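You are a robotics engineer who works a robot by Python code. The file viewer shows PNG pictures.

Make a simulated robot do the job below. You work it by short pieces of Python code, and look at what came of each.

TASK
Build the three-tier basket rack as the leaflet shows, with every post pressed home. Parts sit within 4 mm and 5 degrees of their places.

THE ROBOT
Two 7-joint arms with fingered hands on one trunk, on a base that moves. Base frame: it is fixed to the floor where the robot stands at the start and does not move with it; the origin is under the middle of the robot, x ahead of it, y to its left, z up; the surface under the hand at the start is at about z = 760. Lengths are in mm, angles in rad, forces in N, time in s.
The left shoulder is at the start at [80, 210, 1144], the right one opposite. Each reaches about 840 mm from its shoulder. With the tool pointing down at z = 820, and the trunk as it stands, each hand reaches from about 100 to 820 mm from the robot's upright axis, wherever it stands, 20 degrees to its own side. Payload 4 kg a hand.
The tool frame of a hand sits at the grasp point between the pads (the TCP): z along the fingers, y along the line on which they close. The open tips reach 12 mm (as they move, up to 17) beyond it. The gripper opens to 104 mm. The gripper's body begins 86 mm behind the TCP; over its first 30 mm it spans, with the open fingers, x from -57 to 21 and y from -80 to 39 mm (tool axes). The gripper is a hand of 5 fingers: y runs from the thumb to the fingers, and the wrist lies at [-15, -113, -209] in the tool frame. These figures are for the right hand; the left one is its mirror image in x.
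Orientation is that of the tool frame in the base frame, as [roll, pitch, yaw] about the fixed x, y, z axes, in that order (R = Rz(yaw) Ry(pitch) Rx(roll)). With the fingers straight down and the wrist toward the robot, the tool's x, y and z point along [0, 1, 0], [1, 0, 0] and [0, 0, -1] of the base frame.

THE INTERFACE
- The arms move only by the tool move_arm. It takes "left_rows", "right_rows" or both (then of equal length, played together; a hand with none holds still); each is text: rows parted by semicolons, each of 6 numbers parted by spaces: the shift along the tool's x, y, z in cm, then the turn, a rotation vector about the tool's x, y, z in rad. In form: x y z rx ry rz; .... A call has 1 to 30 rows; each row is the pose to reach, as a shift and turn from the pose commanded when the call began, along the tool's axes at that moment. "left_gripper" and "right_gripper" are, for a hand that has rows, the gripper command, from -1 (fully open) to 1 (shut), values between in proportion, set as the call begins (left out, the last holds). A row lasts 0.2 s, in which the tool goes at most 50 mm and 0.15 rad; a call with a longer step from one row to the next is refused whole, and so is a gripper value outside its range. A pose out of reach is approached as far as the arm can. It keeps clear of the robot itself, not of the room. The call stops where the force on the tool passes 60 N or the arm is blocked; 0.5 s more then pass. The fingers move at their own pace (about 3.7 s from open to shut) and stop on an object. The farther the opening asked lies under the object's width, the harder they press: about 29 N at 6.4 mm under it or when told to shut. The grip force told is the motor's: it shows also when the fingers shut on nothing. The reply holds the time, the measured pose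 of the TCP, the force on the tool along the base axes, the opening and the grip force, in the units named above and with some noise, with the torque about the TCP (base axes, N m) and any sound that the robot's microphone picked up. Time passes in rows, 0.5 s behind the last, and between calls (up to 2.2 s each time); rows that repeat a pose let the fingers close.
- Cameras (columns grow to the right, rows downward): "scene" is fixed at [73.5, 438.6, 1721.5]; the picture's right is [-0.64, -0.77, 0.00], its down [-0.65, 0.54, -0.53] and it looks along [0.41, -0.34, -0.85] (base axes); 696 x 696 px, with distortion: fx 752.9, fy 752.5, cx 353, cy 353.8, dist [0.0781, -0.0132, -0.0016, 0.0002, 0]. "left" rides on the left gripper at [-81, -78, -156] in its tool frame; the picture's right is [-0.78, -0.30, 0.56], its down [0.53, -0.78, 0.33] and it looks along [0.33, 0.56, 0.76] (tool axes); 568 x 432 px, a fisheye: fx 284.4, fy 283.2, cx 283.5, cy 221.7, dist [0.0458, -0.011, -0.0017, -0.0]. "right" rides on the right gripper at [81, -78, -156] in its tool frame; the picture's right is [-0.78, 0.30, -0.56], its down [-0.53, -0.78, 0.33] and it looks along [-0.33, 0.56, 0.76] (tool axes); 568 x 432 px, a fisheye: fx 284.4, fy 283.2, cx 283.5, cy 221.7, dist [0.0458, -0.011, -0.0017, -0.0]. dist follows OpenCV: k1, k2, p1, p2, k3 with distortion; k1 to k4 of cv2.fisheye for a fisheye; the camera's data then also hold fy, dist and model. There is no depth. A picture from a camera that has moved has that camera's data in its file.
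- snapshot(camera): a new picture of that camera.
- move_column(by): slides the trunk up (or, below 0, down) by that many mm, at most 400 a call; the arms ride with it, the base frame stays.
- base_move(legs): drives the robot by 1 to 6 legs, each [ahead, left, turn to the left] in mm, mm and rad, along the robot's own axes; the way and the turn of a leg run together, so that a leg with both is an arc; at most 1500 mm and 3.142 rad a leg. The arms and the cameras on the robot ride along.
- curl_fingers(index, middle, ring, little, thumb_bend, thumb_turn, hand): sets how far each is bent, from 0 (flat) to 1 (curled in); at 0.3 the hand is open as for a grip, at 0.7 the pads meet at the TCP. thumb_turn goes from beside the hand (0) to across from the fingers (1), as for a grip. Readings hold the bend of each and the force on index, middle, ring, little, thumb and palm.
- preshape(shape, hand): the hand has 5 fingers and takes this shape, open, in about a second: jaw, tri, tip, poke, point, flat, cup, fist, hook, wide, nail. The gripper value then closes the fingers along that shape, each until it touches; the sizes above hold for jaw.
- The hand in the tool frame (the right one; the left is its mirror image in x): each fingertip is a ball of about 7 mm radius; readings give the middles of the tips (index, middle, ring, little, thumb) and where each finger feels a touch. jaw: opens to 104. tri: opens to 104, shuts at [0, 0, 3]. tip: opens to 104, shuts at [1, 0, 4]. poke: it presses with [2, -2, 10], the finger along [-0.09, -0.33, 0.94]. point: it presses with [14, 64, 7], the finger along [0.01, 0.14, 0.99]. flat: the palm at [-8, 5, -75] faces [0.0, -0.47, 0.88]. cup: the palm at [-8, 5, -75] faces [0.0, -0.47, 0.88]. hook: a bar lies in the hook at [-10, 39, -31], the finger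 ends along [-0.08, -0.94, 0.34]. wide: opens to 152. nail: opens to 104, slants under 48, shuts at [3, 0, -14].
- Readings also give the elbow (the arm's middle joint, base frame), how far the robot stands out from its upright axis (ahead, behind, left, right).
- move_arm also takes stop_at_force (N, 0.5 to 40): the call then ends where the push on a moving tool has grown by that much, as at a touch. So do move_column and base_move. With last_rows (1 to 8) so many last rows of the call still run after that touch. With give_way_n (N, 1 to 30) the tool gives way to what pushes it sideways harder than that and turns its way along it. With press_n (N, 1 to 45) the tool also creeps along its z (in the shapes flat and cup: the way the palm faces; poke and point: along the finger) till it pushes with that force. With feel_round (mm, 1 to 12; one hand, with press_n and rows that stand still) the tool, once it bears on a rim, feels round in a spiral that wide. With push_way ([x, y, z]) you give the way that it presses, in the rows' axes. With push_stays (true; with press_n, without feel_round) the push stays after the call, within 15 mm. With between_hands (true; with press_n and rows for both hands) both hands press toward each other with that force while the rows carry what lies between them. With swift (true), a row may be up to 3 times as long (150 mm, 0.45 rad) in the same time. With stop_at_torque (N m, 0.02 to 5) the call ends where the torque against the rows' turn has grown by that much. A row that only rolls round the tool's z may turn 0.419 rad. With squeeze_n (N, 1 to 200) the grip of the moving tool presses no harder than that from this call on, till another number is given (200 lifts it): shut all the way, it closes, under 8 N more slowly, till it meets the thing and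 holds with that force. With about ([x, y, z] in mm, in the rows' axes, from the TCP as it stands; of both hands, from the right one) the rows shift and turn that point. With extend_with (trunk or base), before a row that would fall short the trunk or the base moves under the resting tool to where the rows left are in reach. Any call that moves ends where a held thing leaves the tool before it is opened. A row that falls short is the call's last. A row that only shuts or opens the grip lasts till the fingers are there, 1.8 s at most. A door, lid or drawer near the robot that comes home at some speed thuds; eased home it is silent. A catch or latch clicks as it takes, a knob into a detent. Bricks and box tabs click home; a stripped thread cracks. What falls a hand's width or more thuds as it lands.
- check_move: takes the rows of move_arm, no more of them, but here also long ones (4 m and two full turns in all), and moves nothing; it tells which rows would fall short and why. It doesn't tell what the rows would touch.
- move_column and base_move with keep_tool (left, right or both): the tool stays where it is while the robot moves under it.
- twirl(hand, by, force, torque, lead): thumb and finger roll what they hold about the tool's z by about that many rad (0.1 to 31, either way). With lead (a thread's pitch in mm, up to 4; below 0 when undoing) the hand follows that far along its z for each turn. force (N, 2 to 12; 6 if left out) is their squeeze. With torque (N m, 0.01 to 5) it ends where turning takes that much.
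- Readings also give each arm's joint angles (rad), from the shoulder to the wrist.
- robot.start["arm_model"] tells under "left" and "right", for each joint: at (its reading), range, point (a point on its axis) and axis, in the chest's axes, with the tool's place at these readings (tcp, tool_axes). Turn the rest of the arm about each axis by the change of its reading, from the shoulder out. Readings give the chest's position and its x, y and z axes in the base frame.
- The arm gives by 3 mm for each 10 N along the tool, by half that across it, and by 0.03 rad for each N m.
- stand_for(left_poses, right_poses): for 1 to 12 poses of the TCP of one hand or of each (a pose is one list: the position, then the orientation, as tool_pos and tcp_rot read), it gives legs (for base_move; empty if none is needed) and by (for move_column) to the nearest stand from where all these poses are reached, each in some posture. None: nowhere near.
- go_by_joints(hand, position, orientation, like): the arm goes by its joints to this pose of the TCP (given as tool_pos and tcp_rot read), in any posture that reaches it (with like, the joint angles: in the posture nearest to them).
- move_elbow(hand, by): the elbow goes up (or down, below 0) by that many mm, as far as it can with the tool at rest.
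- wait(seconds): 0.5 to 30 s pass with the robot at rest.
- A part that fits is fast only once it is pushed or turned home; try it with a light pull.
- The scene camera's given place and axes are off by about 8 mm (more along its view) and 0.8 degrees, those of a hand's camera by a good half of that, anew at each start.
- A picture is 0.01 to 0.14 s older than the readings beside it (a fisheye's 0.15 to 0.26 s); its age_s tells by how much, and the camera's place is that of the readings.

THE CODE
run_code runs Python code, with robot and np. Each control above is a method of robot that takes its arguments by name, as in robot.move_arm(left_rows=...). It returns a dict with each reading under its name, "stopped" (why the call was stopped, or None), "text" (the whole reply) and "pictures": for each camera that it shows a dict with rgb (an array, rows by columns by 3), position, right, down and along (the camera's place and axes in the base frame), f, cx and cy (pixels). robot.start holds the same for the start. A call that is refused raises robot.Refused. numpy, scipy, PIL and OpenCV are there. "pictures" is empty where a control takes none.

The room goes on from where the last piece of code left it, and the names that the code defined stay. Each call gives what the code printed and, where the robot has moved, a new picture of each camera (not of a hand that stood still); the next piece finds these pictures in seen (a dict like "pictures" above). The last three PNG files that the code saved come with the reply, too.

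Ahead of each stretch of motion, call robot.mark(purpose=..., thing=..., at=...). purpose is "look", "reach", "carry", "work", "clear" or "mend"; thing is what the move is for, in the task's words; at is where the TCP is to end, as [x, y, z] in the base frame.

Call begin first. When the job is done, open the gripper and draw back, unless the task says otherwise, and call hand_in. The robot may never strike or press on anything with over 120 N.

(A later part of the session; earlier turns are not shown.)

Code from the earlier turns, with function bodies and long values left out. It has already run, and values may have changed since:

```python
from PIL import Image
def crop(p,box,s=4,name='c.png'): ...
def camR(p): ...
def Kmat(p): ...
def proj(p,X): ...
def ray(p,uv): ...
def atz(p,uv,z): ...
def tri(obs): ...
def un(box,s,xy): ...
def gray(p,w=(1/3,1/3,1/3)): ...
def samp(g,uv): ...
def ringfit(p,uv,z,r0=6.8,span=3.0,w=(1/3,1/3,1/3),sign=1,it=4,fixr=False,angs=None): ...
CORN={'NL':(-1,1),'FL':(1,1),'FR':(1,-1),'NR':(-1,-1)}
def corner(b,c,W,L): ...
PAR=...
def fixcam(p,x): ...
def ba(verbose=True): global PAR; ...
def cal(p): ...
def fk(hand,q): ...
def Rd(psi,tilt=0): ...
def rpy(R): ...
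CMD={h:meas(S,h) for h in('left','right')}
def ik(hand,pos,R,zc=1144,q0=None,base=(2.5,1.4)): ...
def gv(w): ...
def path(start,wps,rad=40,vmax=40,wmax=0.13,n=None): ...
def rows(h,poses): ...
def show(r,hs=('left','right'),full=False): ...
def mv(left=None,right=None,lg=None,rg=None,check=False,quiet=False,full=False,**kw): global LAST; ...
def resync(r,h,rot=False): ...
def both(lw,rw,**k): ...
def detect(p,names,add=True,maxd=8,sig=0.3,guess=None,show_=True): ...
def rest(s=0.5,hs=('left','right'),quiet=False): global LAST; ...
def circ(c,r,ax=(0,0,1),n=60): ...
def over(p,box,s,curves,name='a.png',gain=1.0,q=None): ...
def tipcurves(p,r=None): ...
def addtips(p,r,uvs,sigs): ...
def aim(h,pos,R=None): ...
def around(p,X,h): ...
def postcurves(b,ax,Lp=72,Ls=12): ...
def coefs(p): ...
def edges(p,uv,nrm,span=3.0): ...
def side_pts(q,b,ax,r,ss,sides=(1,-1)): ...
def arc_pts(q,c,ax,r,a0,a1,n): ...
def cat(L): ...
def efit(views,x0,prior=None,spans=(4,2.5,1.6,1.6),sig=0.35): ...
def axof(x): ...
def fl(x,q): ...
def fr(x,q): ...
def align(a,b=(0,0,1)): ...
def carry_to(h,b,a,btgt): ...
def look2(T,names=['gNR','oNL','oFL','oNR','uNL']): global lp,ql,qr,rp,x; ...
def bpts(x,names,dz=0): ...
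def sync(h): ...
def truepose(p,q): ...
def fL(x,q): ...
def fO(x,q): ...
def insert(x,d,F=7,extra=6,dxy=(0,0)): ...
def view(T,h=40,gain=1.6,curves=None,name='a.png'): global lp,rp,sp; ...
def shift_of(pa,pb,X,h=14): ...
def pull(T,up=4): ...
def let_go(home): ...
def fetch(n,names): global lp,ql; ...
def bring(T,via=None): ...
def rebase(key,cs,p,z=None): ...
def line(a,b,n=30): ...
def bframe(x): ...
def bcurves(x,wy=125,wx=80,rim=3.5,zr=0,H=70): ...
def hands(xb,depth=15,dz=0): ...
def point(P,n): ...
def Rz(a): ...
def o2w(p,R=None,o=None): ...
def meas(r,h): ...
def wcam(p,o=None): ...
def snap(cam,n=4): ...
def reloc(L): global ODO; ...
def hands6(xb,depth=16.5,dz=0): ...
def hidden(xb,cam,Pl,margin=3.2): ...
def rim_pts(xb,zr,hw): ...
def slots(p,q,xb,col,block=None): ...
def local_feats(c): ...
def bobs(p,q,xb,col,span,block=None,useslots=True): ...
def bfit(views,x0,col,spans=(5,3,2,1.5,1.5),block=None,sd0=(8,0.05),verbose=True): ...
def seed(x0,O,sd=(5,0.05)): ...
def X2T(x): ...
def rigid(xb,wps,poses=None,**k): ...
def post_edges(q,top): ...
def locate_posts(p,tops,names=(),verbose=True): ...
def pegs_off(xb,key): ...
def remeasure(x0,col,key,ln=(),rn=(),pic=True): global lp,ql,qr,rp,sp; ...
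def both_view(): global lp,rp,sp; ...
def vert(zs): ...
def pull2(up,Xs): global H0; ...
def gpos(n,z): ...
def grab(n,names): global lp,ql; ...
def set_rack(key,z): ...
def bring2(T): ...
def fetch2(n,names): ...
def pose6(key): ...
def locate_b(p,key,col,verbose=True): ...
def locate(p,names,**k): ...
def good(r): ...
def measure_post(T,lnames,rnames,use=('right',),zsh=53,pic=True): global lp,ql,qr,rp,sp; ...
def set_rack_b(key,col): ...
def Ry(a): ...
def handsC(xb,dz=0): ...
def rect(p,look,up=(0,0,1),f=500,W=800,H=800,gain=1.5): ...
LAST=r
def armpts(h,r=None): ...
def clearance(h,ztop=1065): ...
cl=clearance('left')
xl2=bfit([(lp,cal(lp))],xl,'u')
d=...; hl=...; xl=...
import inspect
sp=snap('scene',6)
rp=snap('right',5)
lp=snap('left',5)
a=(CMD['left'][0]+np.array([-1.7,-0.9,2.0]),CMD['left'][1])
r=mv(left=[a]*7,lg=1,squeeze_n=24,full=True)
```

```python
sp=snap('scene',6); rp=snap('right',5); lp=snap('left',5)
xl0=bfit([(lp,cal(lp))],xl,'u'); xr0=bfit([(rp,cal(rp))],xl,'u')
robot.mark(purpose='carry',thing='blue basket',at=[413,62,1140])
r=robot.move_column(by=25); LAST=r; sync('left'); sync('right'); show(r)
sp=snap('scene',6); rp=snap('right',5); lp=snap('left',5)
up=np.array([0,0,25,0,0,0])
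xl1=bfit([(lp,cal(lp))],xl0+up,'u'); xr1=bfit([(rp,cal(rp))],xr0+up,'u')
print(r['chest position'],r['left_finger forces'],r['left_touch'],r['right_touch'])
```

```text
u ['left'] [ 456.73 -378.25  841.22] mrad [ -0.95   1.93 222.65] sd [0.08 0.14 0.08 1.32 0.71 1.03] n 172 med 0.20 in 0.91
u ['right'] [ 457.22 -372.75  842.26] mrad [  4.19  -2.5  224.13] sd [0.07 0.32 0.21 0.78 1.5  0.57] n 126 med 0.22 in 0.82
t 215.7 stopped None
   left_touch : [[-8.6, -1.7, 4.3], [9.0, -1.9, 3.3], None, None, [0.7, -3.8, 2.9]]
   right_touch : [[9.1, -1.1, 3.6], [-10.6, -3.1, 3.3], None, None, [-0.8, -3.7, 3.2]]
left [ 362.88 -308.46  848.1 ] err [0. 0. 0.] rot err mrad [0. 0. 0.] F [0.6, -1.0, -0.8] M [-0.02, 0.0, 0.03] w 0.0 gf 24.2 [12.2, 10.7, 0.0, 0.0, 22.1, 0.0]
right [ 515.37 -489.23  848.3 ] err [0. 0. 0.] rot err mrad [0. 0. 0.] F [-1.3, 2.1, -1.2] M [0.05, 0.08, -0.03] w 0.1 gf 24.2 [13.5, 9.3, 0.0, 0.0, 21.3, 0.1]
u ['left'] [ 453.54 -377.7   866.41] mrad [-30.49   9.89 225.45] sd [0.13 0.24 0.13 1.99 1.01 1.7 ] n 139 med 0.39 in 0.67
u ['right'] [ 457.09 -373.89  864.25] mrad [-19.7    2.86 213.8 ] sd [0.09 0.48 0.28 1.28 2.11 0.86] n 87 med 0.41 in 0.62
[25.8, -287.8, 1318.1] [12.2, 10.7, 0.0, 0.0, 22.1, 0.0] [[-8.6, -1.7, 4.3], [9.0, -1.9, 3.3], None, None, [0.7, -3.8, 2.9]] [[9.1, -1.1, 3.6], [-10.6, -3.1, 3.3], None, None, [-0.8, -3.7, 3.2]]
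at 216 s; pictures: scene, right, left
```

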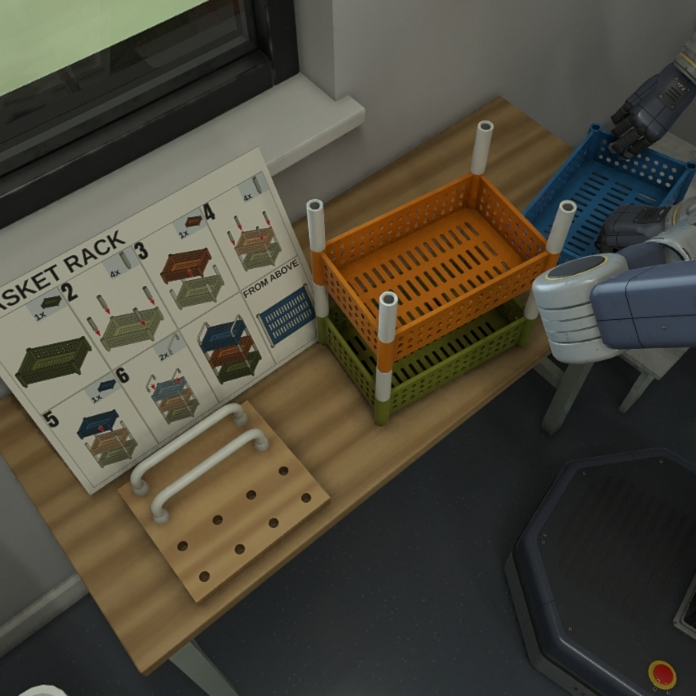

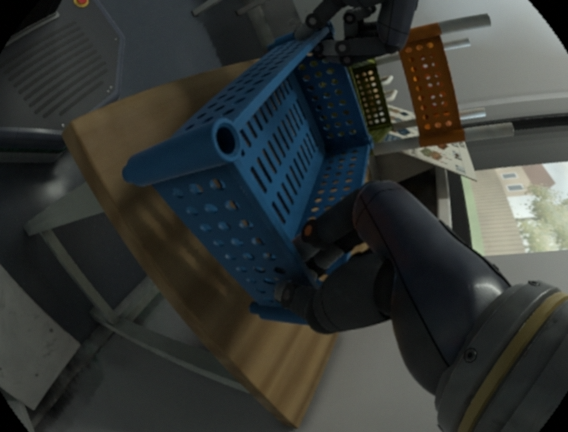

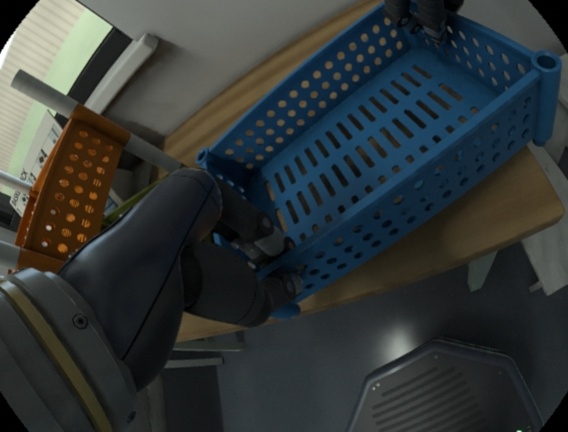

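```python
for i in range(3):
    xl1=bfit([(lp,cal(lp))],xl1,'u'); xr1=bfit([(rp,cal(rp))],xr1,'u')
Image.fromarray(np.vstack([over(lp,(168,0,568,330),3,bcurves(xl1,rim=3,zr=-1.1),None,1.6),over(rp,(80,0,480,330),3,bcurves(xr1,rim=3,zr=-1.1),None,1.9)])).save('a.png')
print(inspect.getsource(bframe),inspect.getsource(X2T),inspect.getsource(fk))
```

```text
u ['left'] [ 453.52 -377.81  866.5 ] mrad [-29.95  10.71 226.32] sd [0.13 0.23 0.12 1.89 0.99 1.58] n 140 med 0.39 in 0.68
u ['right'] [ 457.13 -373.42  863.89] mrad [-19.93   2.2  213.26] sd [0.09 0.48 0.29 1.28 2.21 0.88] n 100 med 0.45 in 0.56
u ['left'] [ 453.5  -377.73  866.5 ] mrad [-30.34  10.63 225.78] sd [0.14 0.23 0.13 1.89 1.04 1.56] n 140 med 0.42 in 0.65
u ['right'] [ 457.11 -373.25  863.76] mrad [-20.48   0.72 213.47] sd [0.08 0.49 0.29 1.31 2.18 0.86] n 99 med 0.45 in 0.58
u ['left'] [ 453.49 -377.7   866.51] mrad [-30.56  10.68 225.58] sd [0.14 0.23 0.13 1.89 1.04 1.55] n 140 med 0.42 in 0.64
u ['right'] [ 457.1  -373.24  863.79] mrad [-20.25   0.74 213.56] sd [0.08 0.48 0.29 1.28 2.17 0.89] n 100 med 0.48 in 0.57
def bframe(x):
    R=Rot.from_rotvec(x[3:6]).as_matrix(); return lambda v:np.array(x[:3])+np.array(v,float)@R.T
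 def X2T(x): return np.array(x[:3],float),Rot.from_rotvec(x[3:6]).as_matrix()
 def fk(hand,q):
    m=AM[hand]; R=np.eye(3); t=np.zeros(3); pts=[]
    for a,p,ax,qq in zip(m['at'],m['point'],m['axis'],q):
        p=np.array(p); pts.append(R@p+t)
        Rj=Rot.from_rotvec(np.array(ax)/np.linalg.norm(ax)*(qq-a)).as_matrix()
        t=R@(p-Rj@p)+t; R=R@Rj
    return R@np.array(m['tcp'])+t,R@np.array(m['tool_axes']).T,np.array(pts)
at 216 s; pictures: a.png
```

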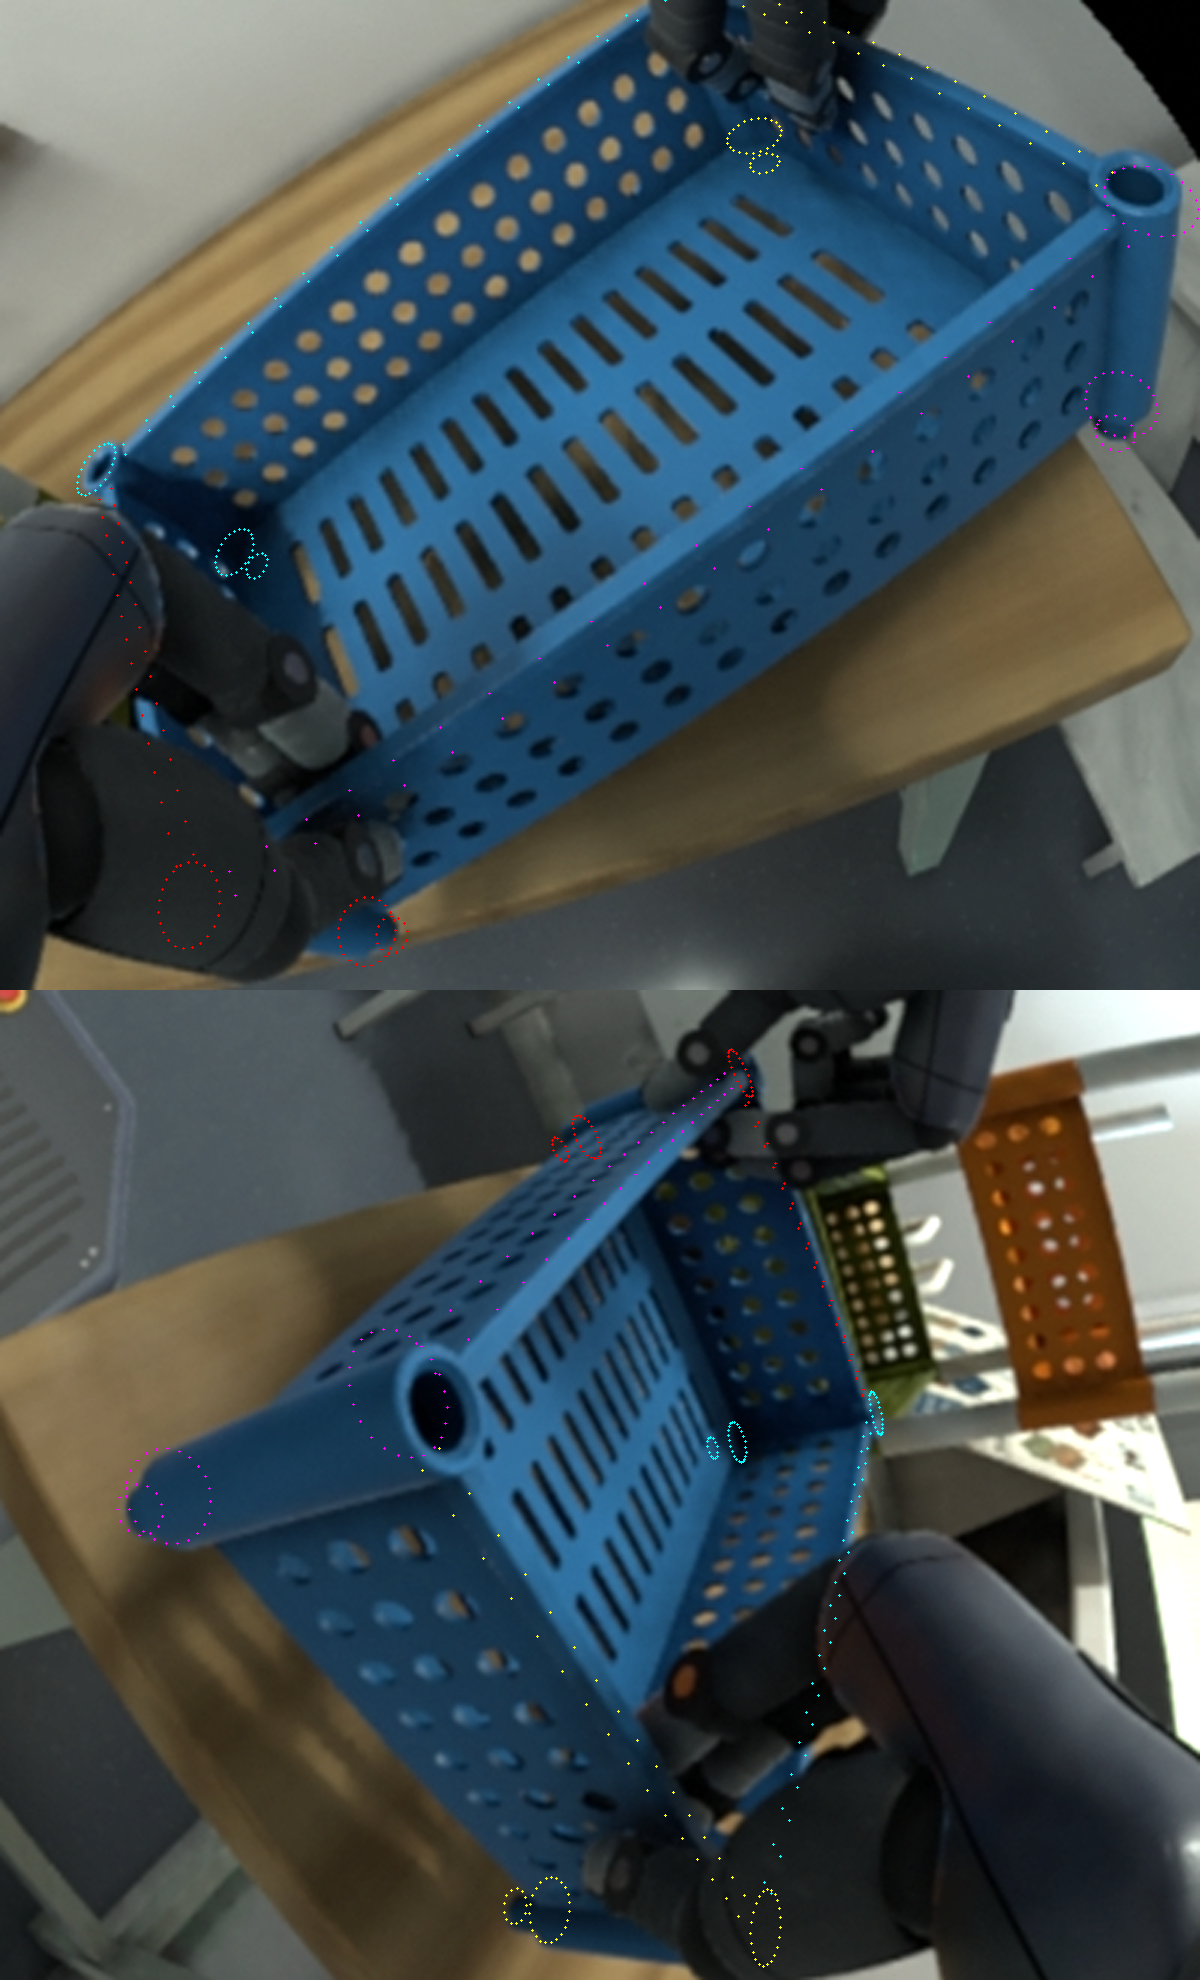

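```python
ql,qr=cal(lp),cal(rp)
xs=seed((xl1+xr1)/2,[(ql,'NR',(546,60.7)),(ql,'FL',(201,155.7)),(qr,'NR',(226.3,139)),(qr,'FL',(370.3,141.3)),(qr,'NL',(331.3,29))],sd=(3,0.08))
print(xs*[1,1,1,1e3,1e3,1e3])
xl1=xs.copy(); xr1=xs.copy()
for i in range(2):
    xl1=bfit([(lp,cal(lp))],xl1,'u'); xr1=bfit([(rp,cal(rp))],xr1,'u')
xs1=bfit([(sp,cal(sp))],(xl1+xr1)/2,'u')
Image.fromarray(np.vstack([over(lp,(168,0,568,330),3,bcurves(xl1,rim=3,zr=-1.1),None,1.6),over(rp,(80,0,480,330),3,bcurves(xr1,rim=3,zr=-1.1),None,1.9)])).save('a.png')
print(bpts(xl1,CORN,-81))
```

```text
[ 459.13 -375.27  867.37  -33.72   53.75  220.2 ]
u ['left'] [ 457.39 -376.67  866.43] mrad [-31.19  45.47 225.89] sd [0.07 0.13 0.07 1.21 0.6  0.98] n 171 med 0.18 in 0.95
u ['right'] [ 460.27 -372.96  866.17] mrad [-33.61  41.5  222.29] sd [0.08 0.38 0.22 1.02 1.54 0.66] n 120 med 0.26 in 0.82
u ['left'] [ 457.39 -376.67  866.42] mrad [-31.2  45.4 225.9] sd [0.07 0.13 0.07 1.21 0.6  0.97] n 171 med 0.17 in 0.94
u ['right'] [ 460.27 -372.96  866.17] mrad [-33.62  41.47 222.3 ] sd [0.08 0.38 0.22 1.03 1.54 0.66] n 120 med 0.26 in 0.82
u ['scene'] [ 458.71 -375.98  867.02] mrad [-33.93  40.69 226.3 ] sd [0.38 0.68 0.75 1.48 1.61 1.12] n 129 med 0.10 in 0.97
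[[ 348.03 -275.54  786.2 ]
 [ 503.82 -239.83  778.44]
 [ 560.03 -483.63  784.9 ]
 [ 404.24 -519.34  792.66]]
at 216 s; pictures: a.png
```

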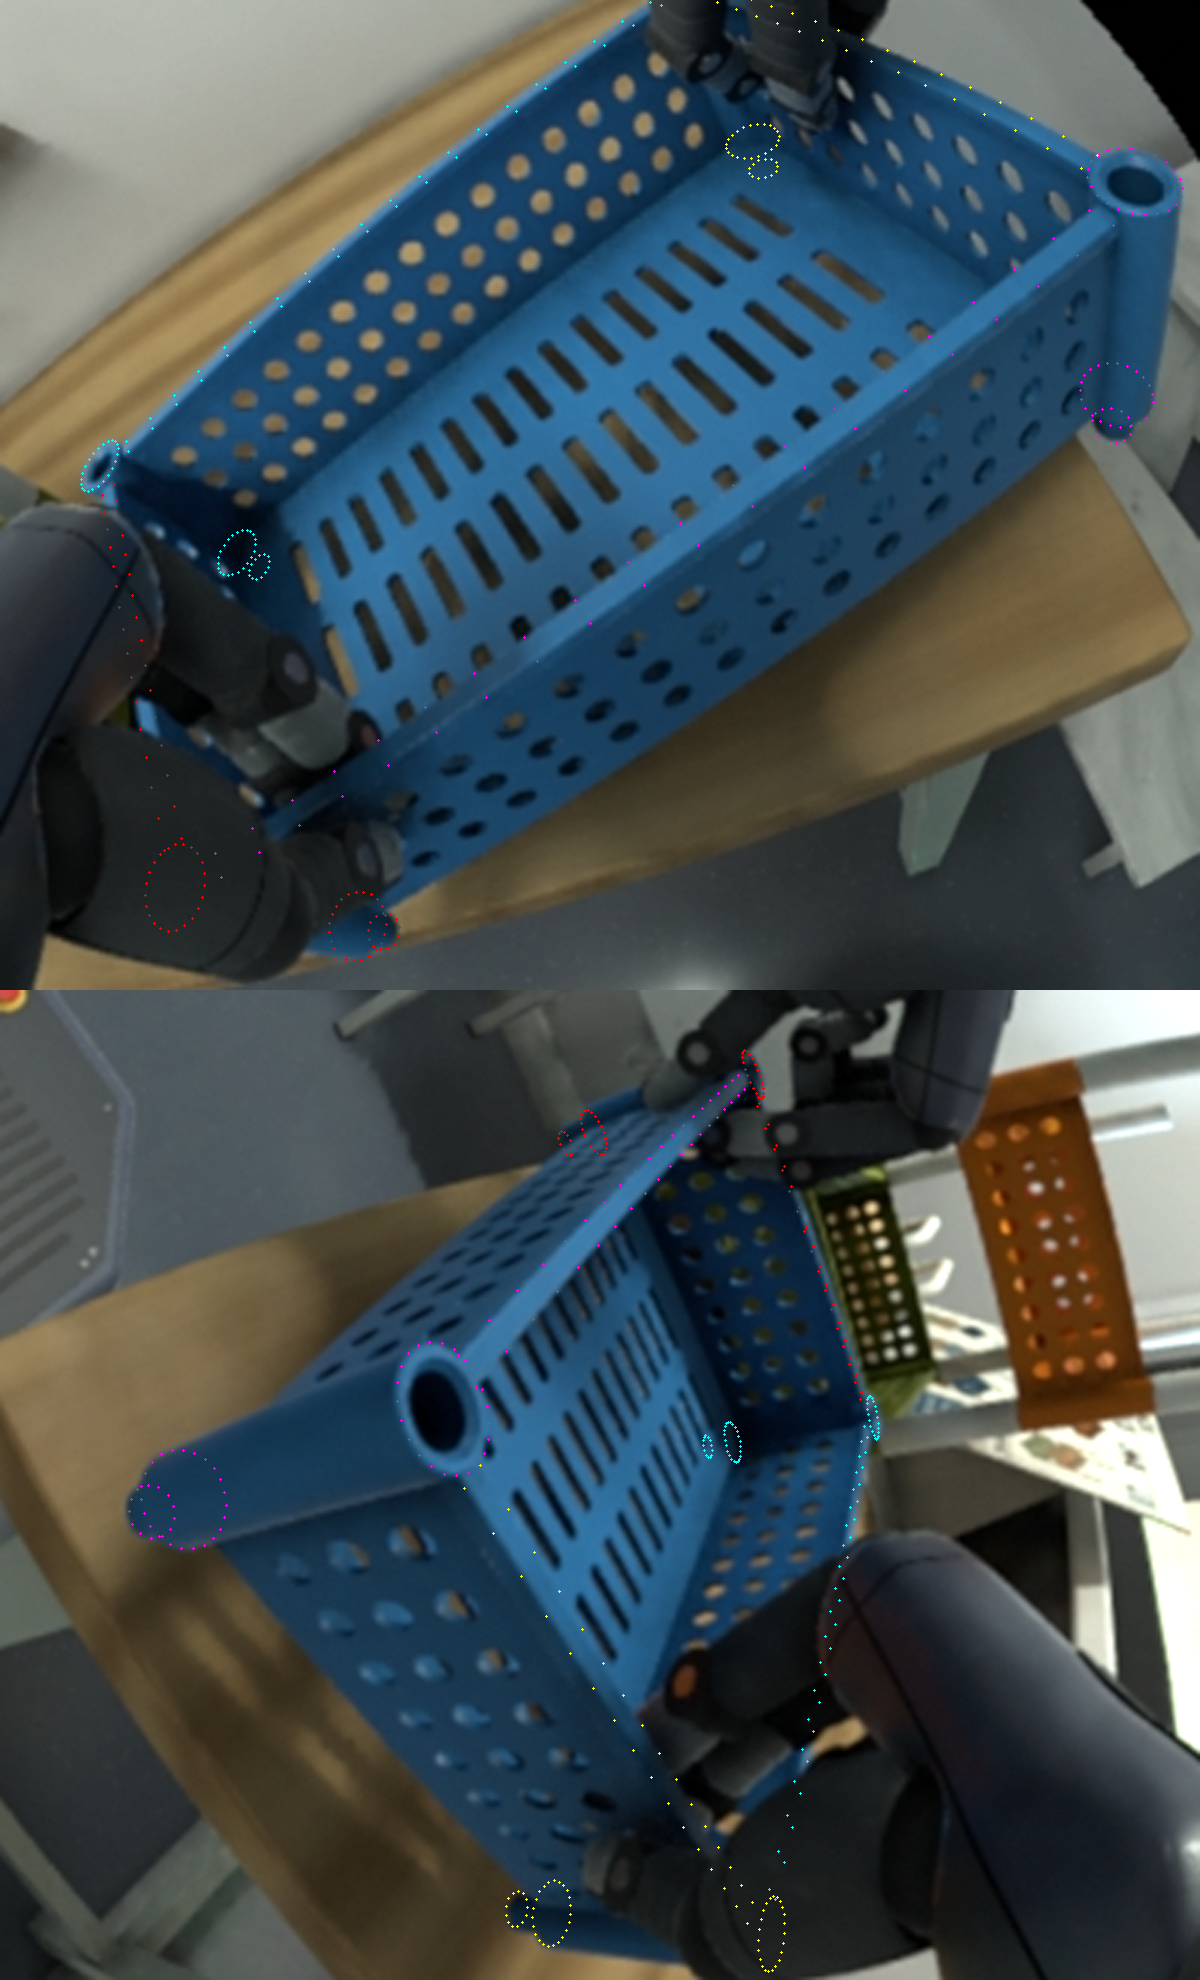

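```python
rest(0.5,quiet=True)
sp=snap('scene',6); rp=snap('right',5); lp=snap('left',5)
xl2=bfit([(lp,cal(lp))],xl1,'u'); xr2=bfit([(rp,cal(rp))],xr1,'u'); xs2=bfit([(sp,cal(sp))],xs1,'u')
show(LAST,full=True); print(LAST['trunk travel left (down, up)'])
```

```text
u ['left'] [ 457.26 -376.59  866.86] mrad [-31.27  43.62 226.04] sd [0.07 0.13 0.07 1.21 0.64 1.  ] n 169 med 0.19 in 0.95
u ['right'] [ 459.91 -372.56  866.14] mrad [-33.09  39.66 223.81] sd [0.08 0.38 0.22 0.95 1.51 0.67] n 119 med 0.29 in 0.86
u ['scene'] [ 458.74 -376.24  867.15] mrad [-33.55  41.38 225.16] sd [0.37 0.67 0.74 1.48 1.62 1.12] n 128 med 0.10 in 0.97
t 216.2 stopped None
   left_mean force : [1.37, -1.39, -0.7]
   left_touch : [[-8.4, -0.7, 4.5], [9.4, -1.8, 2.9], None, None, [1.0, -4.0, 3.1]]
   right_mean force : [-0.88, 0.91, -1.02]
   right_touch : [[9.2, -0.7, 4.5], [-10.9, -1.9, 3.5], None, None, [-1.1, -3.8, 2.6]]
left [ 362.78 -308.36  848.5 ] err [-0.1  0.1  0.4] rot err mrad [0. 0. 0.] F [1.5, -1.6, -1.5] M [-0.04, -0.05, 0.02] w 0.0 gf 24.4 [12.2, 10.6, 0.1, 0.0, 22.1, 0.0]
   tips [[-8.2, 3.4, 4.6], [8.8, 2.2, 4.2], [24.7, -4.5, -66.1], [36.0, -4.6, -71.1], [0.0, -9.0, 2.1]] bend [0.7, 0.71, 1.0, 1.0, 0.68, 1.0] q [-0.124, 0.782, -1.81, 1.496, 0.136, -1.503, 1.852] elbow [256.2, -12.4, 1110.2] chest [25.5, -287.7, 1318.1]
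right [ 515.17 -489.23  848.6 ] err [-0.2  0.   0.3] rot err mrad [0. 0. 0.] F [-0.5, 2.0, 0.1] M [0.0, 0.09, 0.01] w 0.1 gf 24.1 [13.5, 9.4, 0.1, 0.0, 21.3, 0.0]
   tips [[8.6, 3.0, 4.4], [-11.3, 3.0, 4.3], [-25.3, -5.0, -65.8], [-37.1, -5.9, -70.6], [-1.1, -9.4, 2.1]] bend [0.7, 0.71, 1.0, 1.0, 0.68, 1.0] q [1.452, 0.401, -1.098, 1.337, 1.117, -1.489, -2.204] elbow [176.0, -579.1, 1039.0] chest [25.5, -287.7, 1318.1]
[-695.0, 145.0]
at 216 s; pictures: scene
```

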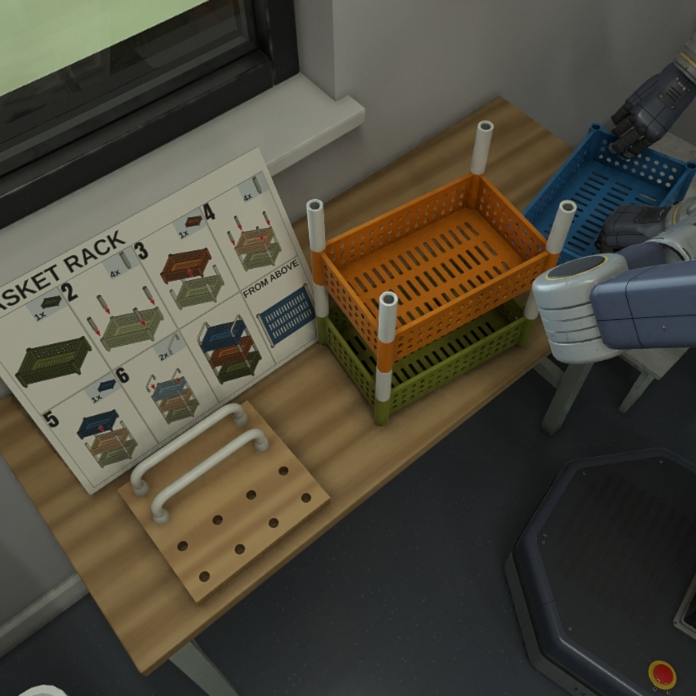

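```python
robot.mark(purpose='carry',thing='blue basket',at=[413,62,1140])
r=robot.move_column(by=138); LAST=r; sync('left'); sync('right'); show(r,full=True)
sp=snap('scene',6); rp=snap('right',5); lp=snap('left',5)
up=np.array([0,0,138,0,0,0])
xl3=bfit([(lp,cal(lp))],xl2+up,'u'); xr3=bfit([(rp,cal(rp))],xr2+up,'u'); xs3=bfit([(sp,cal(sp))],xs2+up,'u')
clearance('left')
xb=xs3.copy()
W=rigid(xb,[np.array([470,-370,1180,0,0,0.2])],vmax=35)
print(len(W['left'])); mv(**W,check=True)
W=rigid(xb,[np.array([470,-370,1180,0,0,0.2]),np.array([480.8,-33.7,1180,0,0,-0.139])],vmax=35)
print(len(W['left'])); mv(**W,check=True)
Wf=rigid(xb,None,poses=[np.array([480.8,-33.7,1150,0,0,-0.139])])
for by in (-200,-150,-100,-50,0,50):
  for bx in (0,40):
    out=[]
    for h in('left','right'):
        q,e,m,el=ik(h,*Wf[h][0],zc=1456,q0=LAST[h+'_joint angles'],base=(bx,by)); out.append('%s e %.1f m %.2f el %s q %s'%(h,e,m,el.round(0),q.round(2)))
    print(bx,by,*out)
```

```text
t 218.4 stopped None
   left_touch : [[-7.4, -0.8, 3.4], [9.2, -2.4, 3.4], None, None, [1.2, -4.1, 2.7]]
   right_touch : [[7.8, -1.3, 4.1], [-8.1, -2.0, 3.1], None, None, [-0.4, -4.1, 1.9]]
left [ 364.38 -309.06  986.1 ] err [0. 0. 0.] rot err mrad [0. 0. 0.] F [1.1, -1.4, -0.7] M [-0.05, -0.01, 0.07] w 0.0 gf 24.2 [12.2, 10.4, 0.0, 0.0, 22.2, 0.0]
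   tips [[-8.2, 3.4, 4.6], [8.8, 2.2, 4.2], [24.7, -4.5, -66.1], [37.4, -4.7, -70.3], [1.5, -9.5, 1.3]] bend [0.7, 0.71, 1.0, 1.0, 0.68, 1.0] q [-0.126, 0.782, -1.812, 1.494, 0.138, -1.501, 1.854] elbow [259.0, -13.8, 1248.2] chest [26.3, -287.4, 1457.6]
right [ 515.37 -489.13  985.6 ] err [0. 0. 0.] rot err mrad [0. 0. 0.] F [-0.7, 1.3, -0.6] M [0.04, 0.08, -0.03] w 0.1 gf 23.4 [14.2, 8.8, 0.0, 0.1, 21.7, 0.0]
   tips [[8.6, 3.0, 4.4], [-7.9, 2.7, 3.8], [-25.3, -5.0, -65.8], [-37.1, -5.9, -70.6], [-1.1, -9.4, 2.1]] bend [0.71, 0.71, 1.0, 1.0, 0.68, 1.0] q [1.45, 0.398, -1.096, 1.332, 1.115, -1.487, -2.208] elbow [175.3, -575.5, 1177.3] chest [26.3, -287.4, 1457.6]
u ['left'] [ 458.47 -376.06 1003.77] mrad [-42.9   63.66 221.34] sd [0.08 0.13 0.08 1.22 0.62 1.06] n 179 med 0.20 in 0.94
u ['right'] [ 458.95 -373.09 1002.63] mrad [-43.76  62.13 220.03] sd [0.07 0.27 0.16 0.83 0.89 0.57] n 127 med 0.24 in 0.83
u ['scene'] [ 457.79 -373.9  1005.28] mrad [-41.58  60.31 223.51] sd [0.96 1.55 1.52 1.87 2.51 1.12] n 114 med 0.10 in 0.97
left elbow [ 258.56  -22.42 1248.73] wrist [ 247.86 -318.11 1195.25] axis to rack 206 at [ 253.49 -162.48 1223.4 ]
7
every row is in reach
left fingertips at the last pose, as now bent (base frame): [[384.0, -305.0, 1155.0], [381.0, -288.0, 1156.0], [367.0, -277.0, 1226.0], [364.0, -265.0, 1230.0], [370.0, -298.0, 1157.0]]
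right fingertips at the last pose, as now bent (base frame): [[521.0, -480.0, 1151.0], [534.0, -476.0, 1159.0], [519.0, -490.0, 1227.0], [527.0, -490.0, 1237.0], [531.0, -490.0, 1157.0]]
16
every row is in reach
left fingertips at the last pose, as now bent (base frame): [[419.0, 57.0, 1157.0], [422.0, 74.0, 1157.0], [413.0, 89.0, 1227.0], [414.0, 101.0, 1232.0], [409.0, 68.0, 1158.0]]
right fingertips at the last pose, as now bent (base frame): [[491.0, -154.0, 1152.0], [505.0, -155.0, 1160.0], [486.0, -163.0, 1229.0], [494.0, -166.0, 1239.0], [497.0, -166.0, 1158.0]]
0 -200 left e 0.0 m 0.41 el [  91.  303. 1395.] q [ 1.46  1.33 -2.02  2.1   0.56 -0.8   0.86] right e 0.0 m 0.91 el [ 231. -501. 1213.] q [ 0.42  0.65 -1.19  1.65  0.68 -1.05 -0.78]
40 -200 left e 0.0 m 0.35 el [ 117.  309. 1436.] q [ 1.52  1.46 -2.17  2.22  0.4  -0.72  1.08] right e 0.0 m 0.78 el [ 237. -496. 1193.] q [ 0.49  0.53 -1.24  1.79  0.56 -1.11 -0.76]
0 -150 left e 0.0 m 0.42 el [ 125.  337. 1355.] q [ 1.34  1.2  -1.98  2.14  0.45 -0.99  0.95] right e 0.0 m 0.85 el [ 205. -477. 1210.] q [ 0.63  0.63 -1.25  1.72  0.77 -1.07 -0.91]
40 -150 left e 0.0 m 0.30 el [ 156.  350. 1392.] q [ 1.38  1.32 -2.14  2.26  0.32 -0.96  1.15] right e 0.0 m 0.71 el [ 206. -465. 1188.] q [ 0.73  0.48 -1.3   1.86  0.66 -1.15 -0.92]
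0 -100 left e 0.0 m 0.42 el [ 159.  358. 1309.] q [ 1.18  1.03 -1.92  2.15  0.34 -1.19  0.98] right e 0.0 m 0.81 el [ 179. -448. 1209.] q [ 0.82  0.62 -1.3   1.75  0.88 -1.1  -1.05]
40 -100 left e 0.0 m 0.30 el [ 199.  375. 1343.] q [ 1.21  1.15 -2.09  2.27  0.25 -1.19  1.18] right e 0.0 m 0.67 el [ 175. -426. 1184.] q [ 0.95  0.45 -1.34  1.9   0.77 -1.2  -1.1 ]
0 -50 left e 0.0 m 0.45 el [ 179.  357. 1255.] q [ 1.01  0.82 -1.81  2.11  0.22 -1.37  0.93] right e 0.0 m 0.81 el [ 156. -414. 1209.] q [ 0.99  0.62 -1.31  1.76  1.   -1.14 -1.2 ]
40 -50 left e 0.0 m 0.33 el [ 236.  383. 1295.] q [ 1.01  0.97 -2.    2.23  0.19 -1.39  1.19] right e 0.0 m 0.66 el [ 149. -366. 1176.] q [ 1.1   0.39 -1.28  1.9   0.86 -1.3  -1.3 ]
0 0 left e 0.0 m 0.52 el [  78.  207. 1156.] q [-0.59  0.07  0.09  2.05 -0.25 -1.45  0.27] right e 0.0 m 0.75 el [ 136. -375. 1211.] q [ 1.12  0.63 -1.29  1.74  1.11 -1.2  -1.35]
40 0 left e 0.0 m 0.41 el [ 165.  316. 1180.] q [ 0.99  0.38 -1.8   2.16 -0.12 -1.54  0.72] right e 0.0 m 0.58 el [ 137. -303. 1170.] q [ 1.17  0.34 -1.13  1.88  0.93 -1.43 -1.48]
0 50 left e 0.0 m 0.53 el [  97.  238. 1157.] q [-0.76  0.16  0.1   1.96 -0.35 -1.48  0.39] right e 0.0 m 0.66 el [ 123. -333. 1214.] q [ 1.21  0.65 -1.25  1.69  1.21 -1.26 -1.5 ]
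40 50 left e 0.0 m 0.48 el [ 119.  261. 1156.] q [-0.66  0.06 -0.11  2.06 -0.4  -1.52  0.49] right e 0.0 m 0.52 el [ 133. -266. 1175.] q [ 1.26  0.39 -1.08  1.83  1.04 -1.49 -1.59]
at 218 s; pictures: scene, right, left
```

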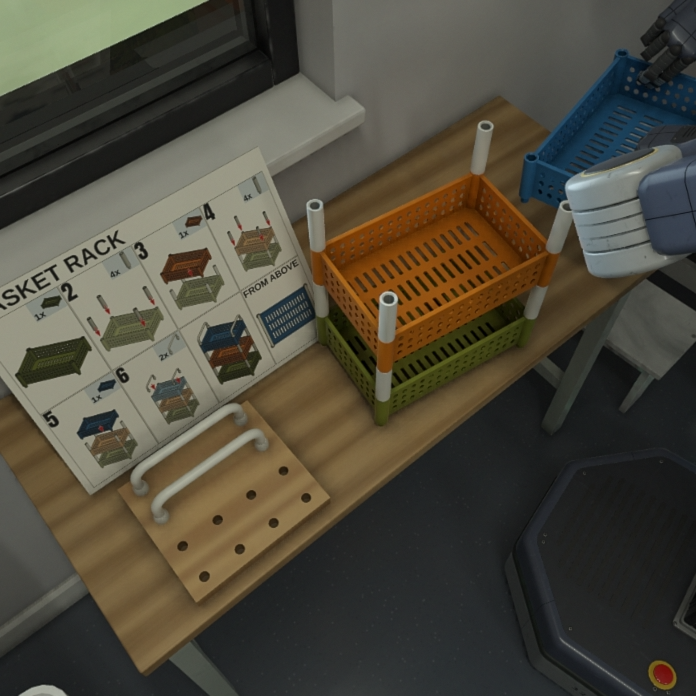

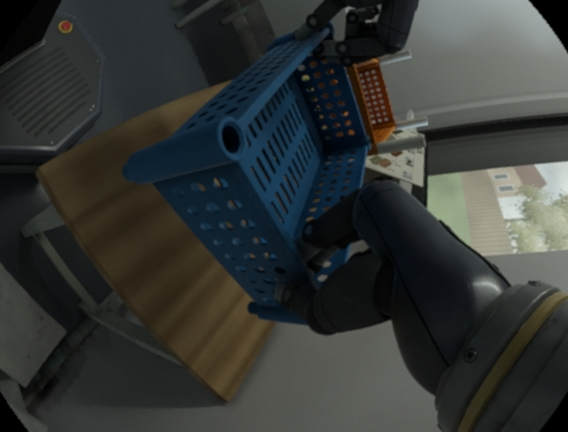

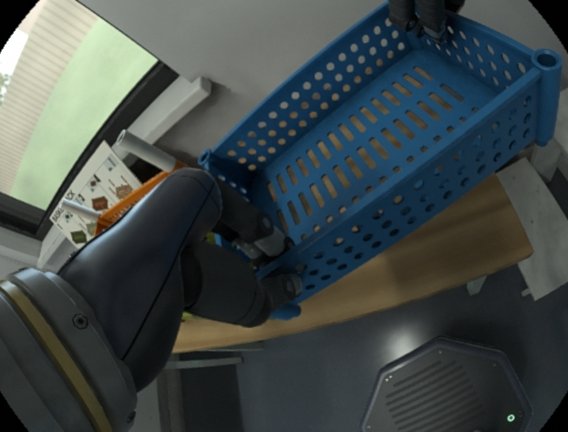

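```python
xb=np.r_[458.5,-375.5,1004.3,-0.0428,0.0625,0.2215]
tg=np.array([468,-355,1188,0,0,0.17])
W=rigid(xb,[tg],vmax=26)
print(len(W['left']))
r=mv(**W,full=True)
sp=snap('scene',6); rp=snap('right',5); lp=snap('left',5)
xl4=tg.copy(); xr4=tg.copy()
for i in range(2): xl4=bfit([(lp,cal(lp))],xl4,'u'); xr4=bfit([(rp,cal(rp))],xr4,'u')
Image.fromarray(np.hstack([over(lp,(168,0,568,330),2,bcurves(xl4,rim=3,zr=-1.1),None,1.6),over(rp,(80,0,480,330),2,bcurves(xr4,rim=3,zr=-1.1),None,1.9)])).save('a.png')
```

```text
9
t 220.7 stopped None
   left_touch : [[-8.1, -1.4, 4.2], [8.6, -2.2, 3.4], None, None, [0.8, -3.7, 3.3]]
   right_touch : [[7.8, -0.7, 4.0], [-7.0, -3.0, 4.4], None, None, [-1.4, -3.9, 2.8]]
   left joints allow a turn about the tool's z of : [4.538, -1.222]
   right joints allow a turn about the tool's z of : [2.269, -3.142]
left [ 378.61 -284.68 1171.  ] err [ 0.03 -1.77  3.26] rot err mrad [0.65 0.91 2.54] F [0.9, -0.3, -0.3] M [-0.04, -0.03, 0.08] w 0.0 gf 24.5 [12.3, 10.4, 0.0, 0.1, 22.2, 0.0]
   tips [[-8.2, 3.4, 4.6], [8.8, 2.2, 4.2], [24.7, -4.5, -66.1], [37.4, -4.7, -70.3], [1.5, -9.5, 1.3]] bend [0.7, 0.71, 1.0, 1.0, 0.68, 1.0] q [-0.098, 1.058, -1.552, 1.899, 0.361, -1.906, 1.635] elbow [300.9, -2.4, 1313.4] chest [26.4, -287.1, 1457.9]
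right [ 521.89 -471.94 1168.  ] err [ 1.77 -1.44  0.99] rot err mrad [0.31 1.81 0.01] F [-0.8, 1.3, -0.6] M [0.01, 0.06, -0.02] w 0.1 gf 23.6 [12.0, 10.3, 0.0, 0.0, 21.2, 0.1]
   tips [[7.0, 3.3, 3.7], [-7.2, 3.0, 4.3], [-25.3, -5.0, -65.8], [-37.1, -5.9, -70.6], [-1.1, -9.4, 2.1]] bend [0.71, 0.71, 1.0, 1.0, 0.68, 1.0] q [1.386, 0.581, -0.958, 1.759, 1.304, -1.679, -1.723] elbow [202.4, -616.9, 1199.8] chest [26.4, -287.1, 1457.9]
u ['left'] [ 468.3  -358.31 1189.23] mrad [  4.4   13.07 178.08] sd [0.09 0.16 0.09 1.32 0.65 1.26] n 175 med 0.20 in 0.85
u ['right'] [ 469.52 -354.53 1187.85] mrad [  4.99  11.73 177.74] sd [0.08 0.36 0.18 1.14 1.11 0.63] n 120 med 0.28 in 0.84
u ['left'] [ 468.3  -358.34 1189.23] mrad [  4.65  13.05 178.31] sd [0.1  0.17 0.09 1.35 0.66 1.29] n 174 med 0.20 in 0.87
u ['right'] [ 469.53 -354.5  1187.83] mrad [  5.08  11.81 177.75] sd [0.07 0.37 0.18 1.13 1.09 0.63] n 120 med 0.28 in 0.82
at 221 s; pictures: scene, right, left, a.png
```

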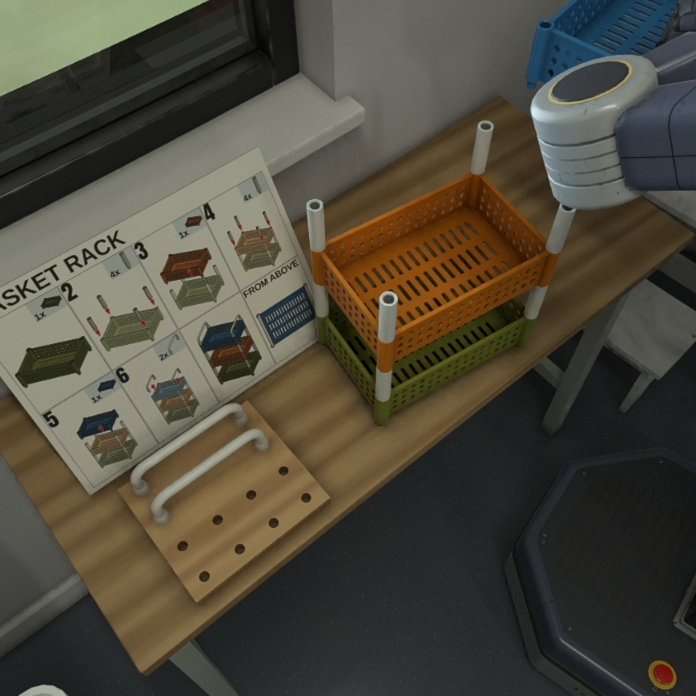

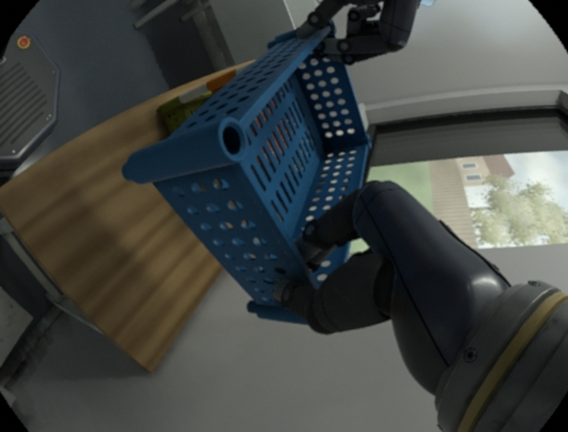

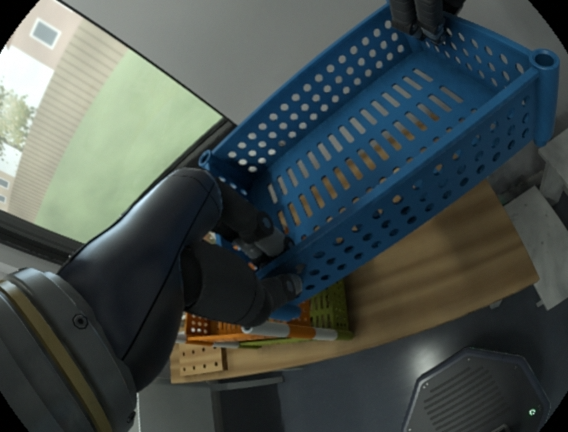

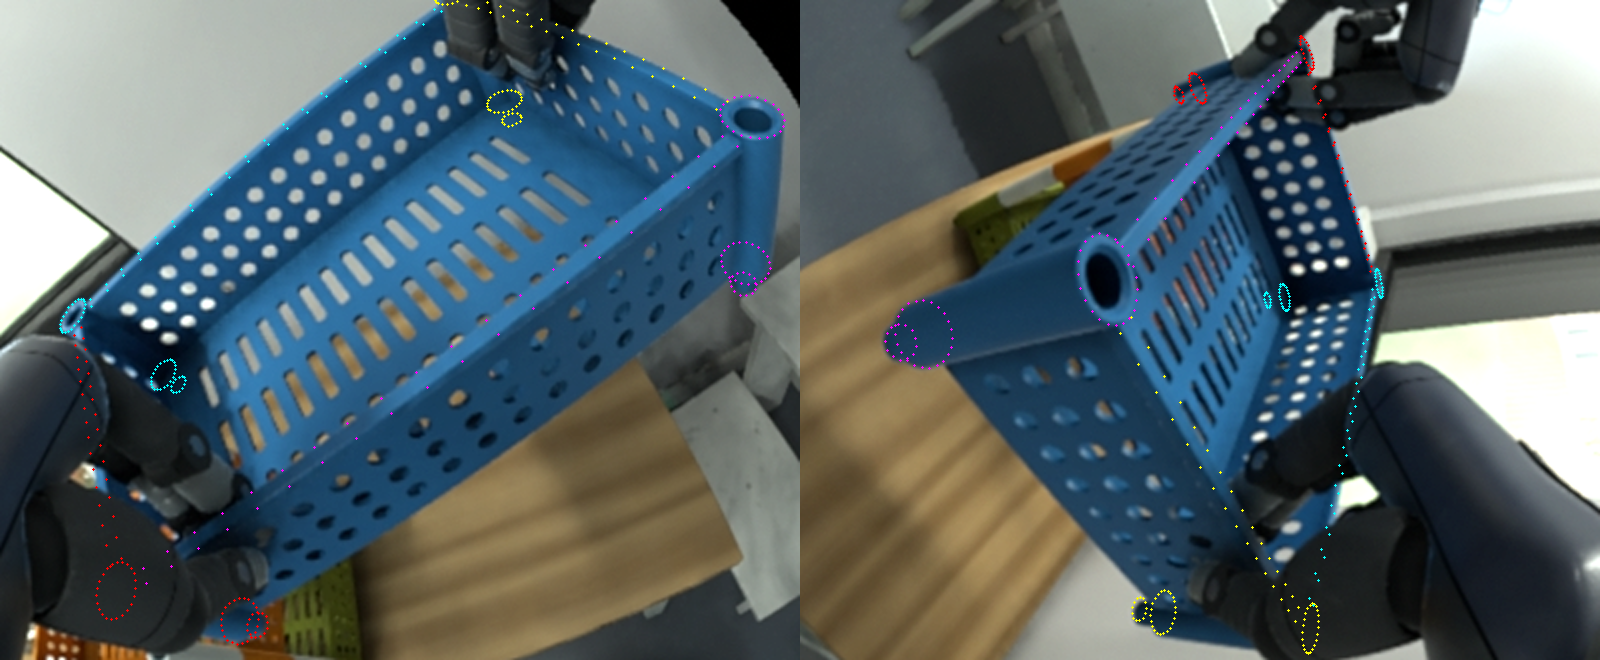

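```python
o=detect(sp,['t3'+c for c in CORN],add=False)
for c in CORN: print(c,point(PAR,'t3'+c))
sp_pre=sp
xo=bfit([(sp,cal(sp))],pose6('t2'),'o'); print(pose6('t2')*[1,1,1,1e3,1e3,1e3])
sync('left'); sync('right')
xb=(xl4+xr4)/2
tg=np.r_[PAR['t3'][:2],1133.4+28,0,0,PAR['t3'][2]]
mid=np.r_[480,-90,1185,0,0,-0.09]
W=rigid(xb,[mid,tg],vmax=28)
print(len(W['left'])); c=mv(**W,check=True)
```

```text
t3NL scene [388.15 298.95] d [0.09 0.16] r 6.13 rms 0.24 in 1.00 xy [418.77 101.43] OK
t3FL scene [314.41 205.33] d [ 0.07 -0.05] r 5.92 rms 0.11 in 1.00 xy [577.46  79.02] OK
t3FR scene [485.15 126.29] d [-0.03  0.03] r 5.97 rms 0.23 in 1.00 xy [ 542.67 -168.65] OK
t3NR scene [567.38 205.76] d [-0.13 -0.86] r 7.01 rms 0.19 in 0.54 xy [ 385.23 -147.37] rej
NL [ 418.99  101.36 1063.4 ]
FL [ 577.46   79.13 1063.4 ]
FR [ 542.69 -168.72 1063.4 ]
NR [ 384.22 -146.49 1063.4 ]
o ['scene'] [481.36 -34.19 987.17] mrad [  -1.92   -0.71 -140.62] sd [0.22 0.23 0.42 1.13 1.   0.8 ] n 212 med 0.11 in 0.88
[ 480.84  -33.68  988.4     0.      0.   -139.37]
13
every row is in reach
left fingertips at the last pose, as now bent (base frame): [[420.0, 61.0, 1137.0], [423.0, 77.0, 1138.0], [413.0, 93.0, 1207.0], [414.0, 105.0, 1212.0], [410.0, 71.0, 1138.0]]
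right fingertips at the last pose, as now bent (base frame): [[490.0, -151.0, 1136.0], [502.0, -152.0, 1143.0], [483.0, -160.0, 1211.0], [491.0, -162.0, 1222.0], [495.0, -164.0, 1141.0]]
at 221 s; pictures: scene
```

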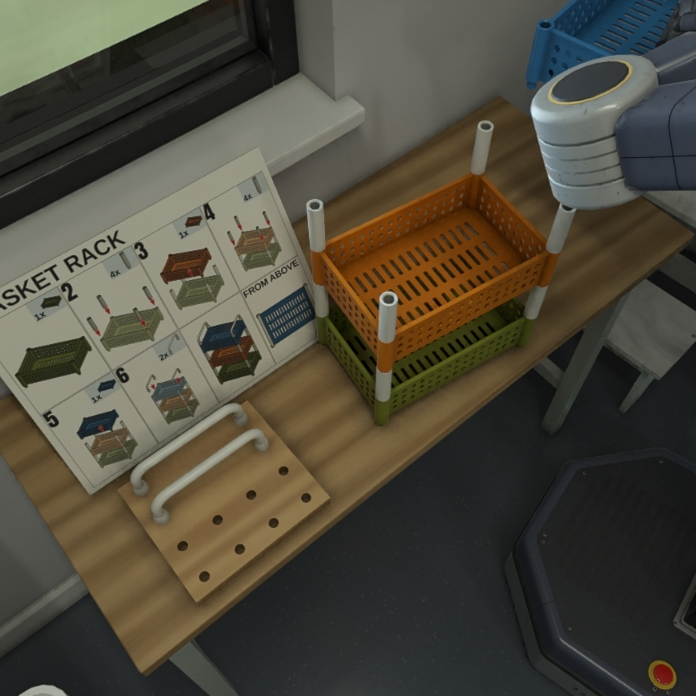

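```python
robot.mark(purpose='carry',thing='blue basket',at=W['left'][-1][0].tolist())
r=mv(**W,full=True)
sp=snap('scene',6); rp=snap('right',5); lp=snap('left',5)
xl5=tg.copy(); xr5=tg.copy()
for i in range(2): xl5=bfit([(lp,cal(lp))],xl5,'u'); xr5=bfit([(rp,cal(rp))],xr5,'u')
xs5=bfit([(sp,cal(sp))],(xl5+xr5)/2,'u')
tops=[circ(point(PAR,'t3'+c)+[0,0,1.5],10,n=24) for c in CORN]
Image.fromarray(np.vstack([over(lp,(0,0,568,432),2,bcurves(xl5,rim=3,zr=-1.1)+tops,None,1.6),over(rp,(0,0,568,432),2,bcurves(xr5,rim=3,zr=-1.1)+tops,None,1.9)])).save('a.png')
for x in(xl5,xr5,xs5): pegs_off(x,'t3')
```

```text
t 224.5 stopped None
   left_touch : [[-9.1, -2.0, 4.0], [9.0, -2.3, 3.2], None, None, [0.9, -4.6, 3.1]]
   right_touch : [[6.9, -0.4, 3.0], [-10.5, -1.8, 2.2], None, None, [-1.8, -4.1, 2.6]]
   left joints allow a turn about the tool's z of : [0.175, -2.443]
   right joints allow a turn about the tool's z of : [3.84, -3.316]
left [ 419.1    64.68 1140.8 ] err [ 1.47  2.15 -1.65] rot err mrad [ 2.57 -0.33 -0.99] F [0.5, -1.4, -1.4] M [-0.05, -0.05, 0.04] w 0.0 gf 24.1 [13.1, 10.1, 0.1, 0.1, 23.0, 0.1]
   tips [[-8.5, 1.3, 4.0], [8.5, 2.7, 4.3], [24.7, -4.5, -66.1], [37.4, -4.7, -70.3], [0.9, -8.7, 2.7]] bend [0.7, 0.71, 1.0, 1.0, 0.68, 1.0] q [1.265, 1.484, -1.974, 1.911, 0.944, -0.557, 0.531] elbow [41.8, 236.3, 1439.1] chest [25.1, -283.6, 1457.8]
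right [ 491.85 -158.41 1142.7 ] err [-3.49  1.71  0.72] rot err mrad [ 4.74  0.21 -0.73] F [-0.3, 1.0, -0.8] M [0.01, 0.05, -0.05] w 0.1 gf 24.5 [13.4, 8.5, 0.0, 0.1, 21.6, 0.0]
   tips [[7.0, 3.3, 3.7], [-12.5, 3.3, 4.9], [-25.3, -5.0, -65.8], [-37.1, -5.9, -70.6], [-2.1, -8.3, 1.6]] bend [0.71, 0.71, 1.0, 1.0, 0.68, 1.0] q [0.447, 0.508, -1.148, 1.82, 0.349, -1.178, -0.536] elbow [284.1, -512.6, 1189.2] chest [25.1, -283.6, 1457.8]
u ['left'] [ 479.7   -32.95 1162.62] mrad [  -2.72  -20.27 -158.3 ] sd [0.06 0.17 0.08 1.34 0.66 1.03] n 181 med 0.23 in 0.86
u ['right'] [ 480.99  -31.72 1161.55] mrad [  -4.44  -23.03 -153.38] sd [0.11 0.21 0.14 0.72 0.86 0.47] n 154 med 0.27 in 0.79
u ['left'] [ 479.7   -32.95 1162.62] mrad [  -2.63  -20.3  -158.25] sd [0.06 0.17 0.08 1.34 0.66 1.04] n 181 med 0.23 in 0.85
u ['right'] [ 480.99  -31.72 1161.54] mrad [  -4.38  -22.96 -153.35] sd [0.13 0.25 0.15 0.77 0.89 0.5 ] n 153 med 0.28 in 0.78
u ['scene'] [ 480.98  -33.77 1162.36] mrad [  -6.92  -19.87 -156.14] sd [0.29 0.27 0.36 0.88 1.02 0.57] n 163 med 0.18 in 0.88
pegs - posts {'NL': [3.1, 1.5, 15.0], 'FL': [2.6, -1.5, 18.2], 'FR': [-2.1, -0.8, 18.5], 'NR': [-1.6, 2.2, 15.2]}
pegs - posts {'NL': [3.9, 2.3, 13.5], 'FL': [3.5, 0.1, 17.2], 'FR': [0.1, 0.6, 17.8], 'NR': [0.4, 2.8, 14.1]}
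pegs - posts {'NL': [4.0, 0.2, 14.2], 'FL': [3.6, -2.4, 17.4], 'FR': [-0.6, -1.8, 18.8], 'NR': [-0.2, 0.9, 15.5]}
at 225 s; pictures: scene, right, left, a.png
```

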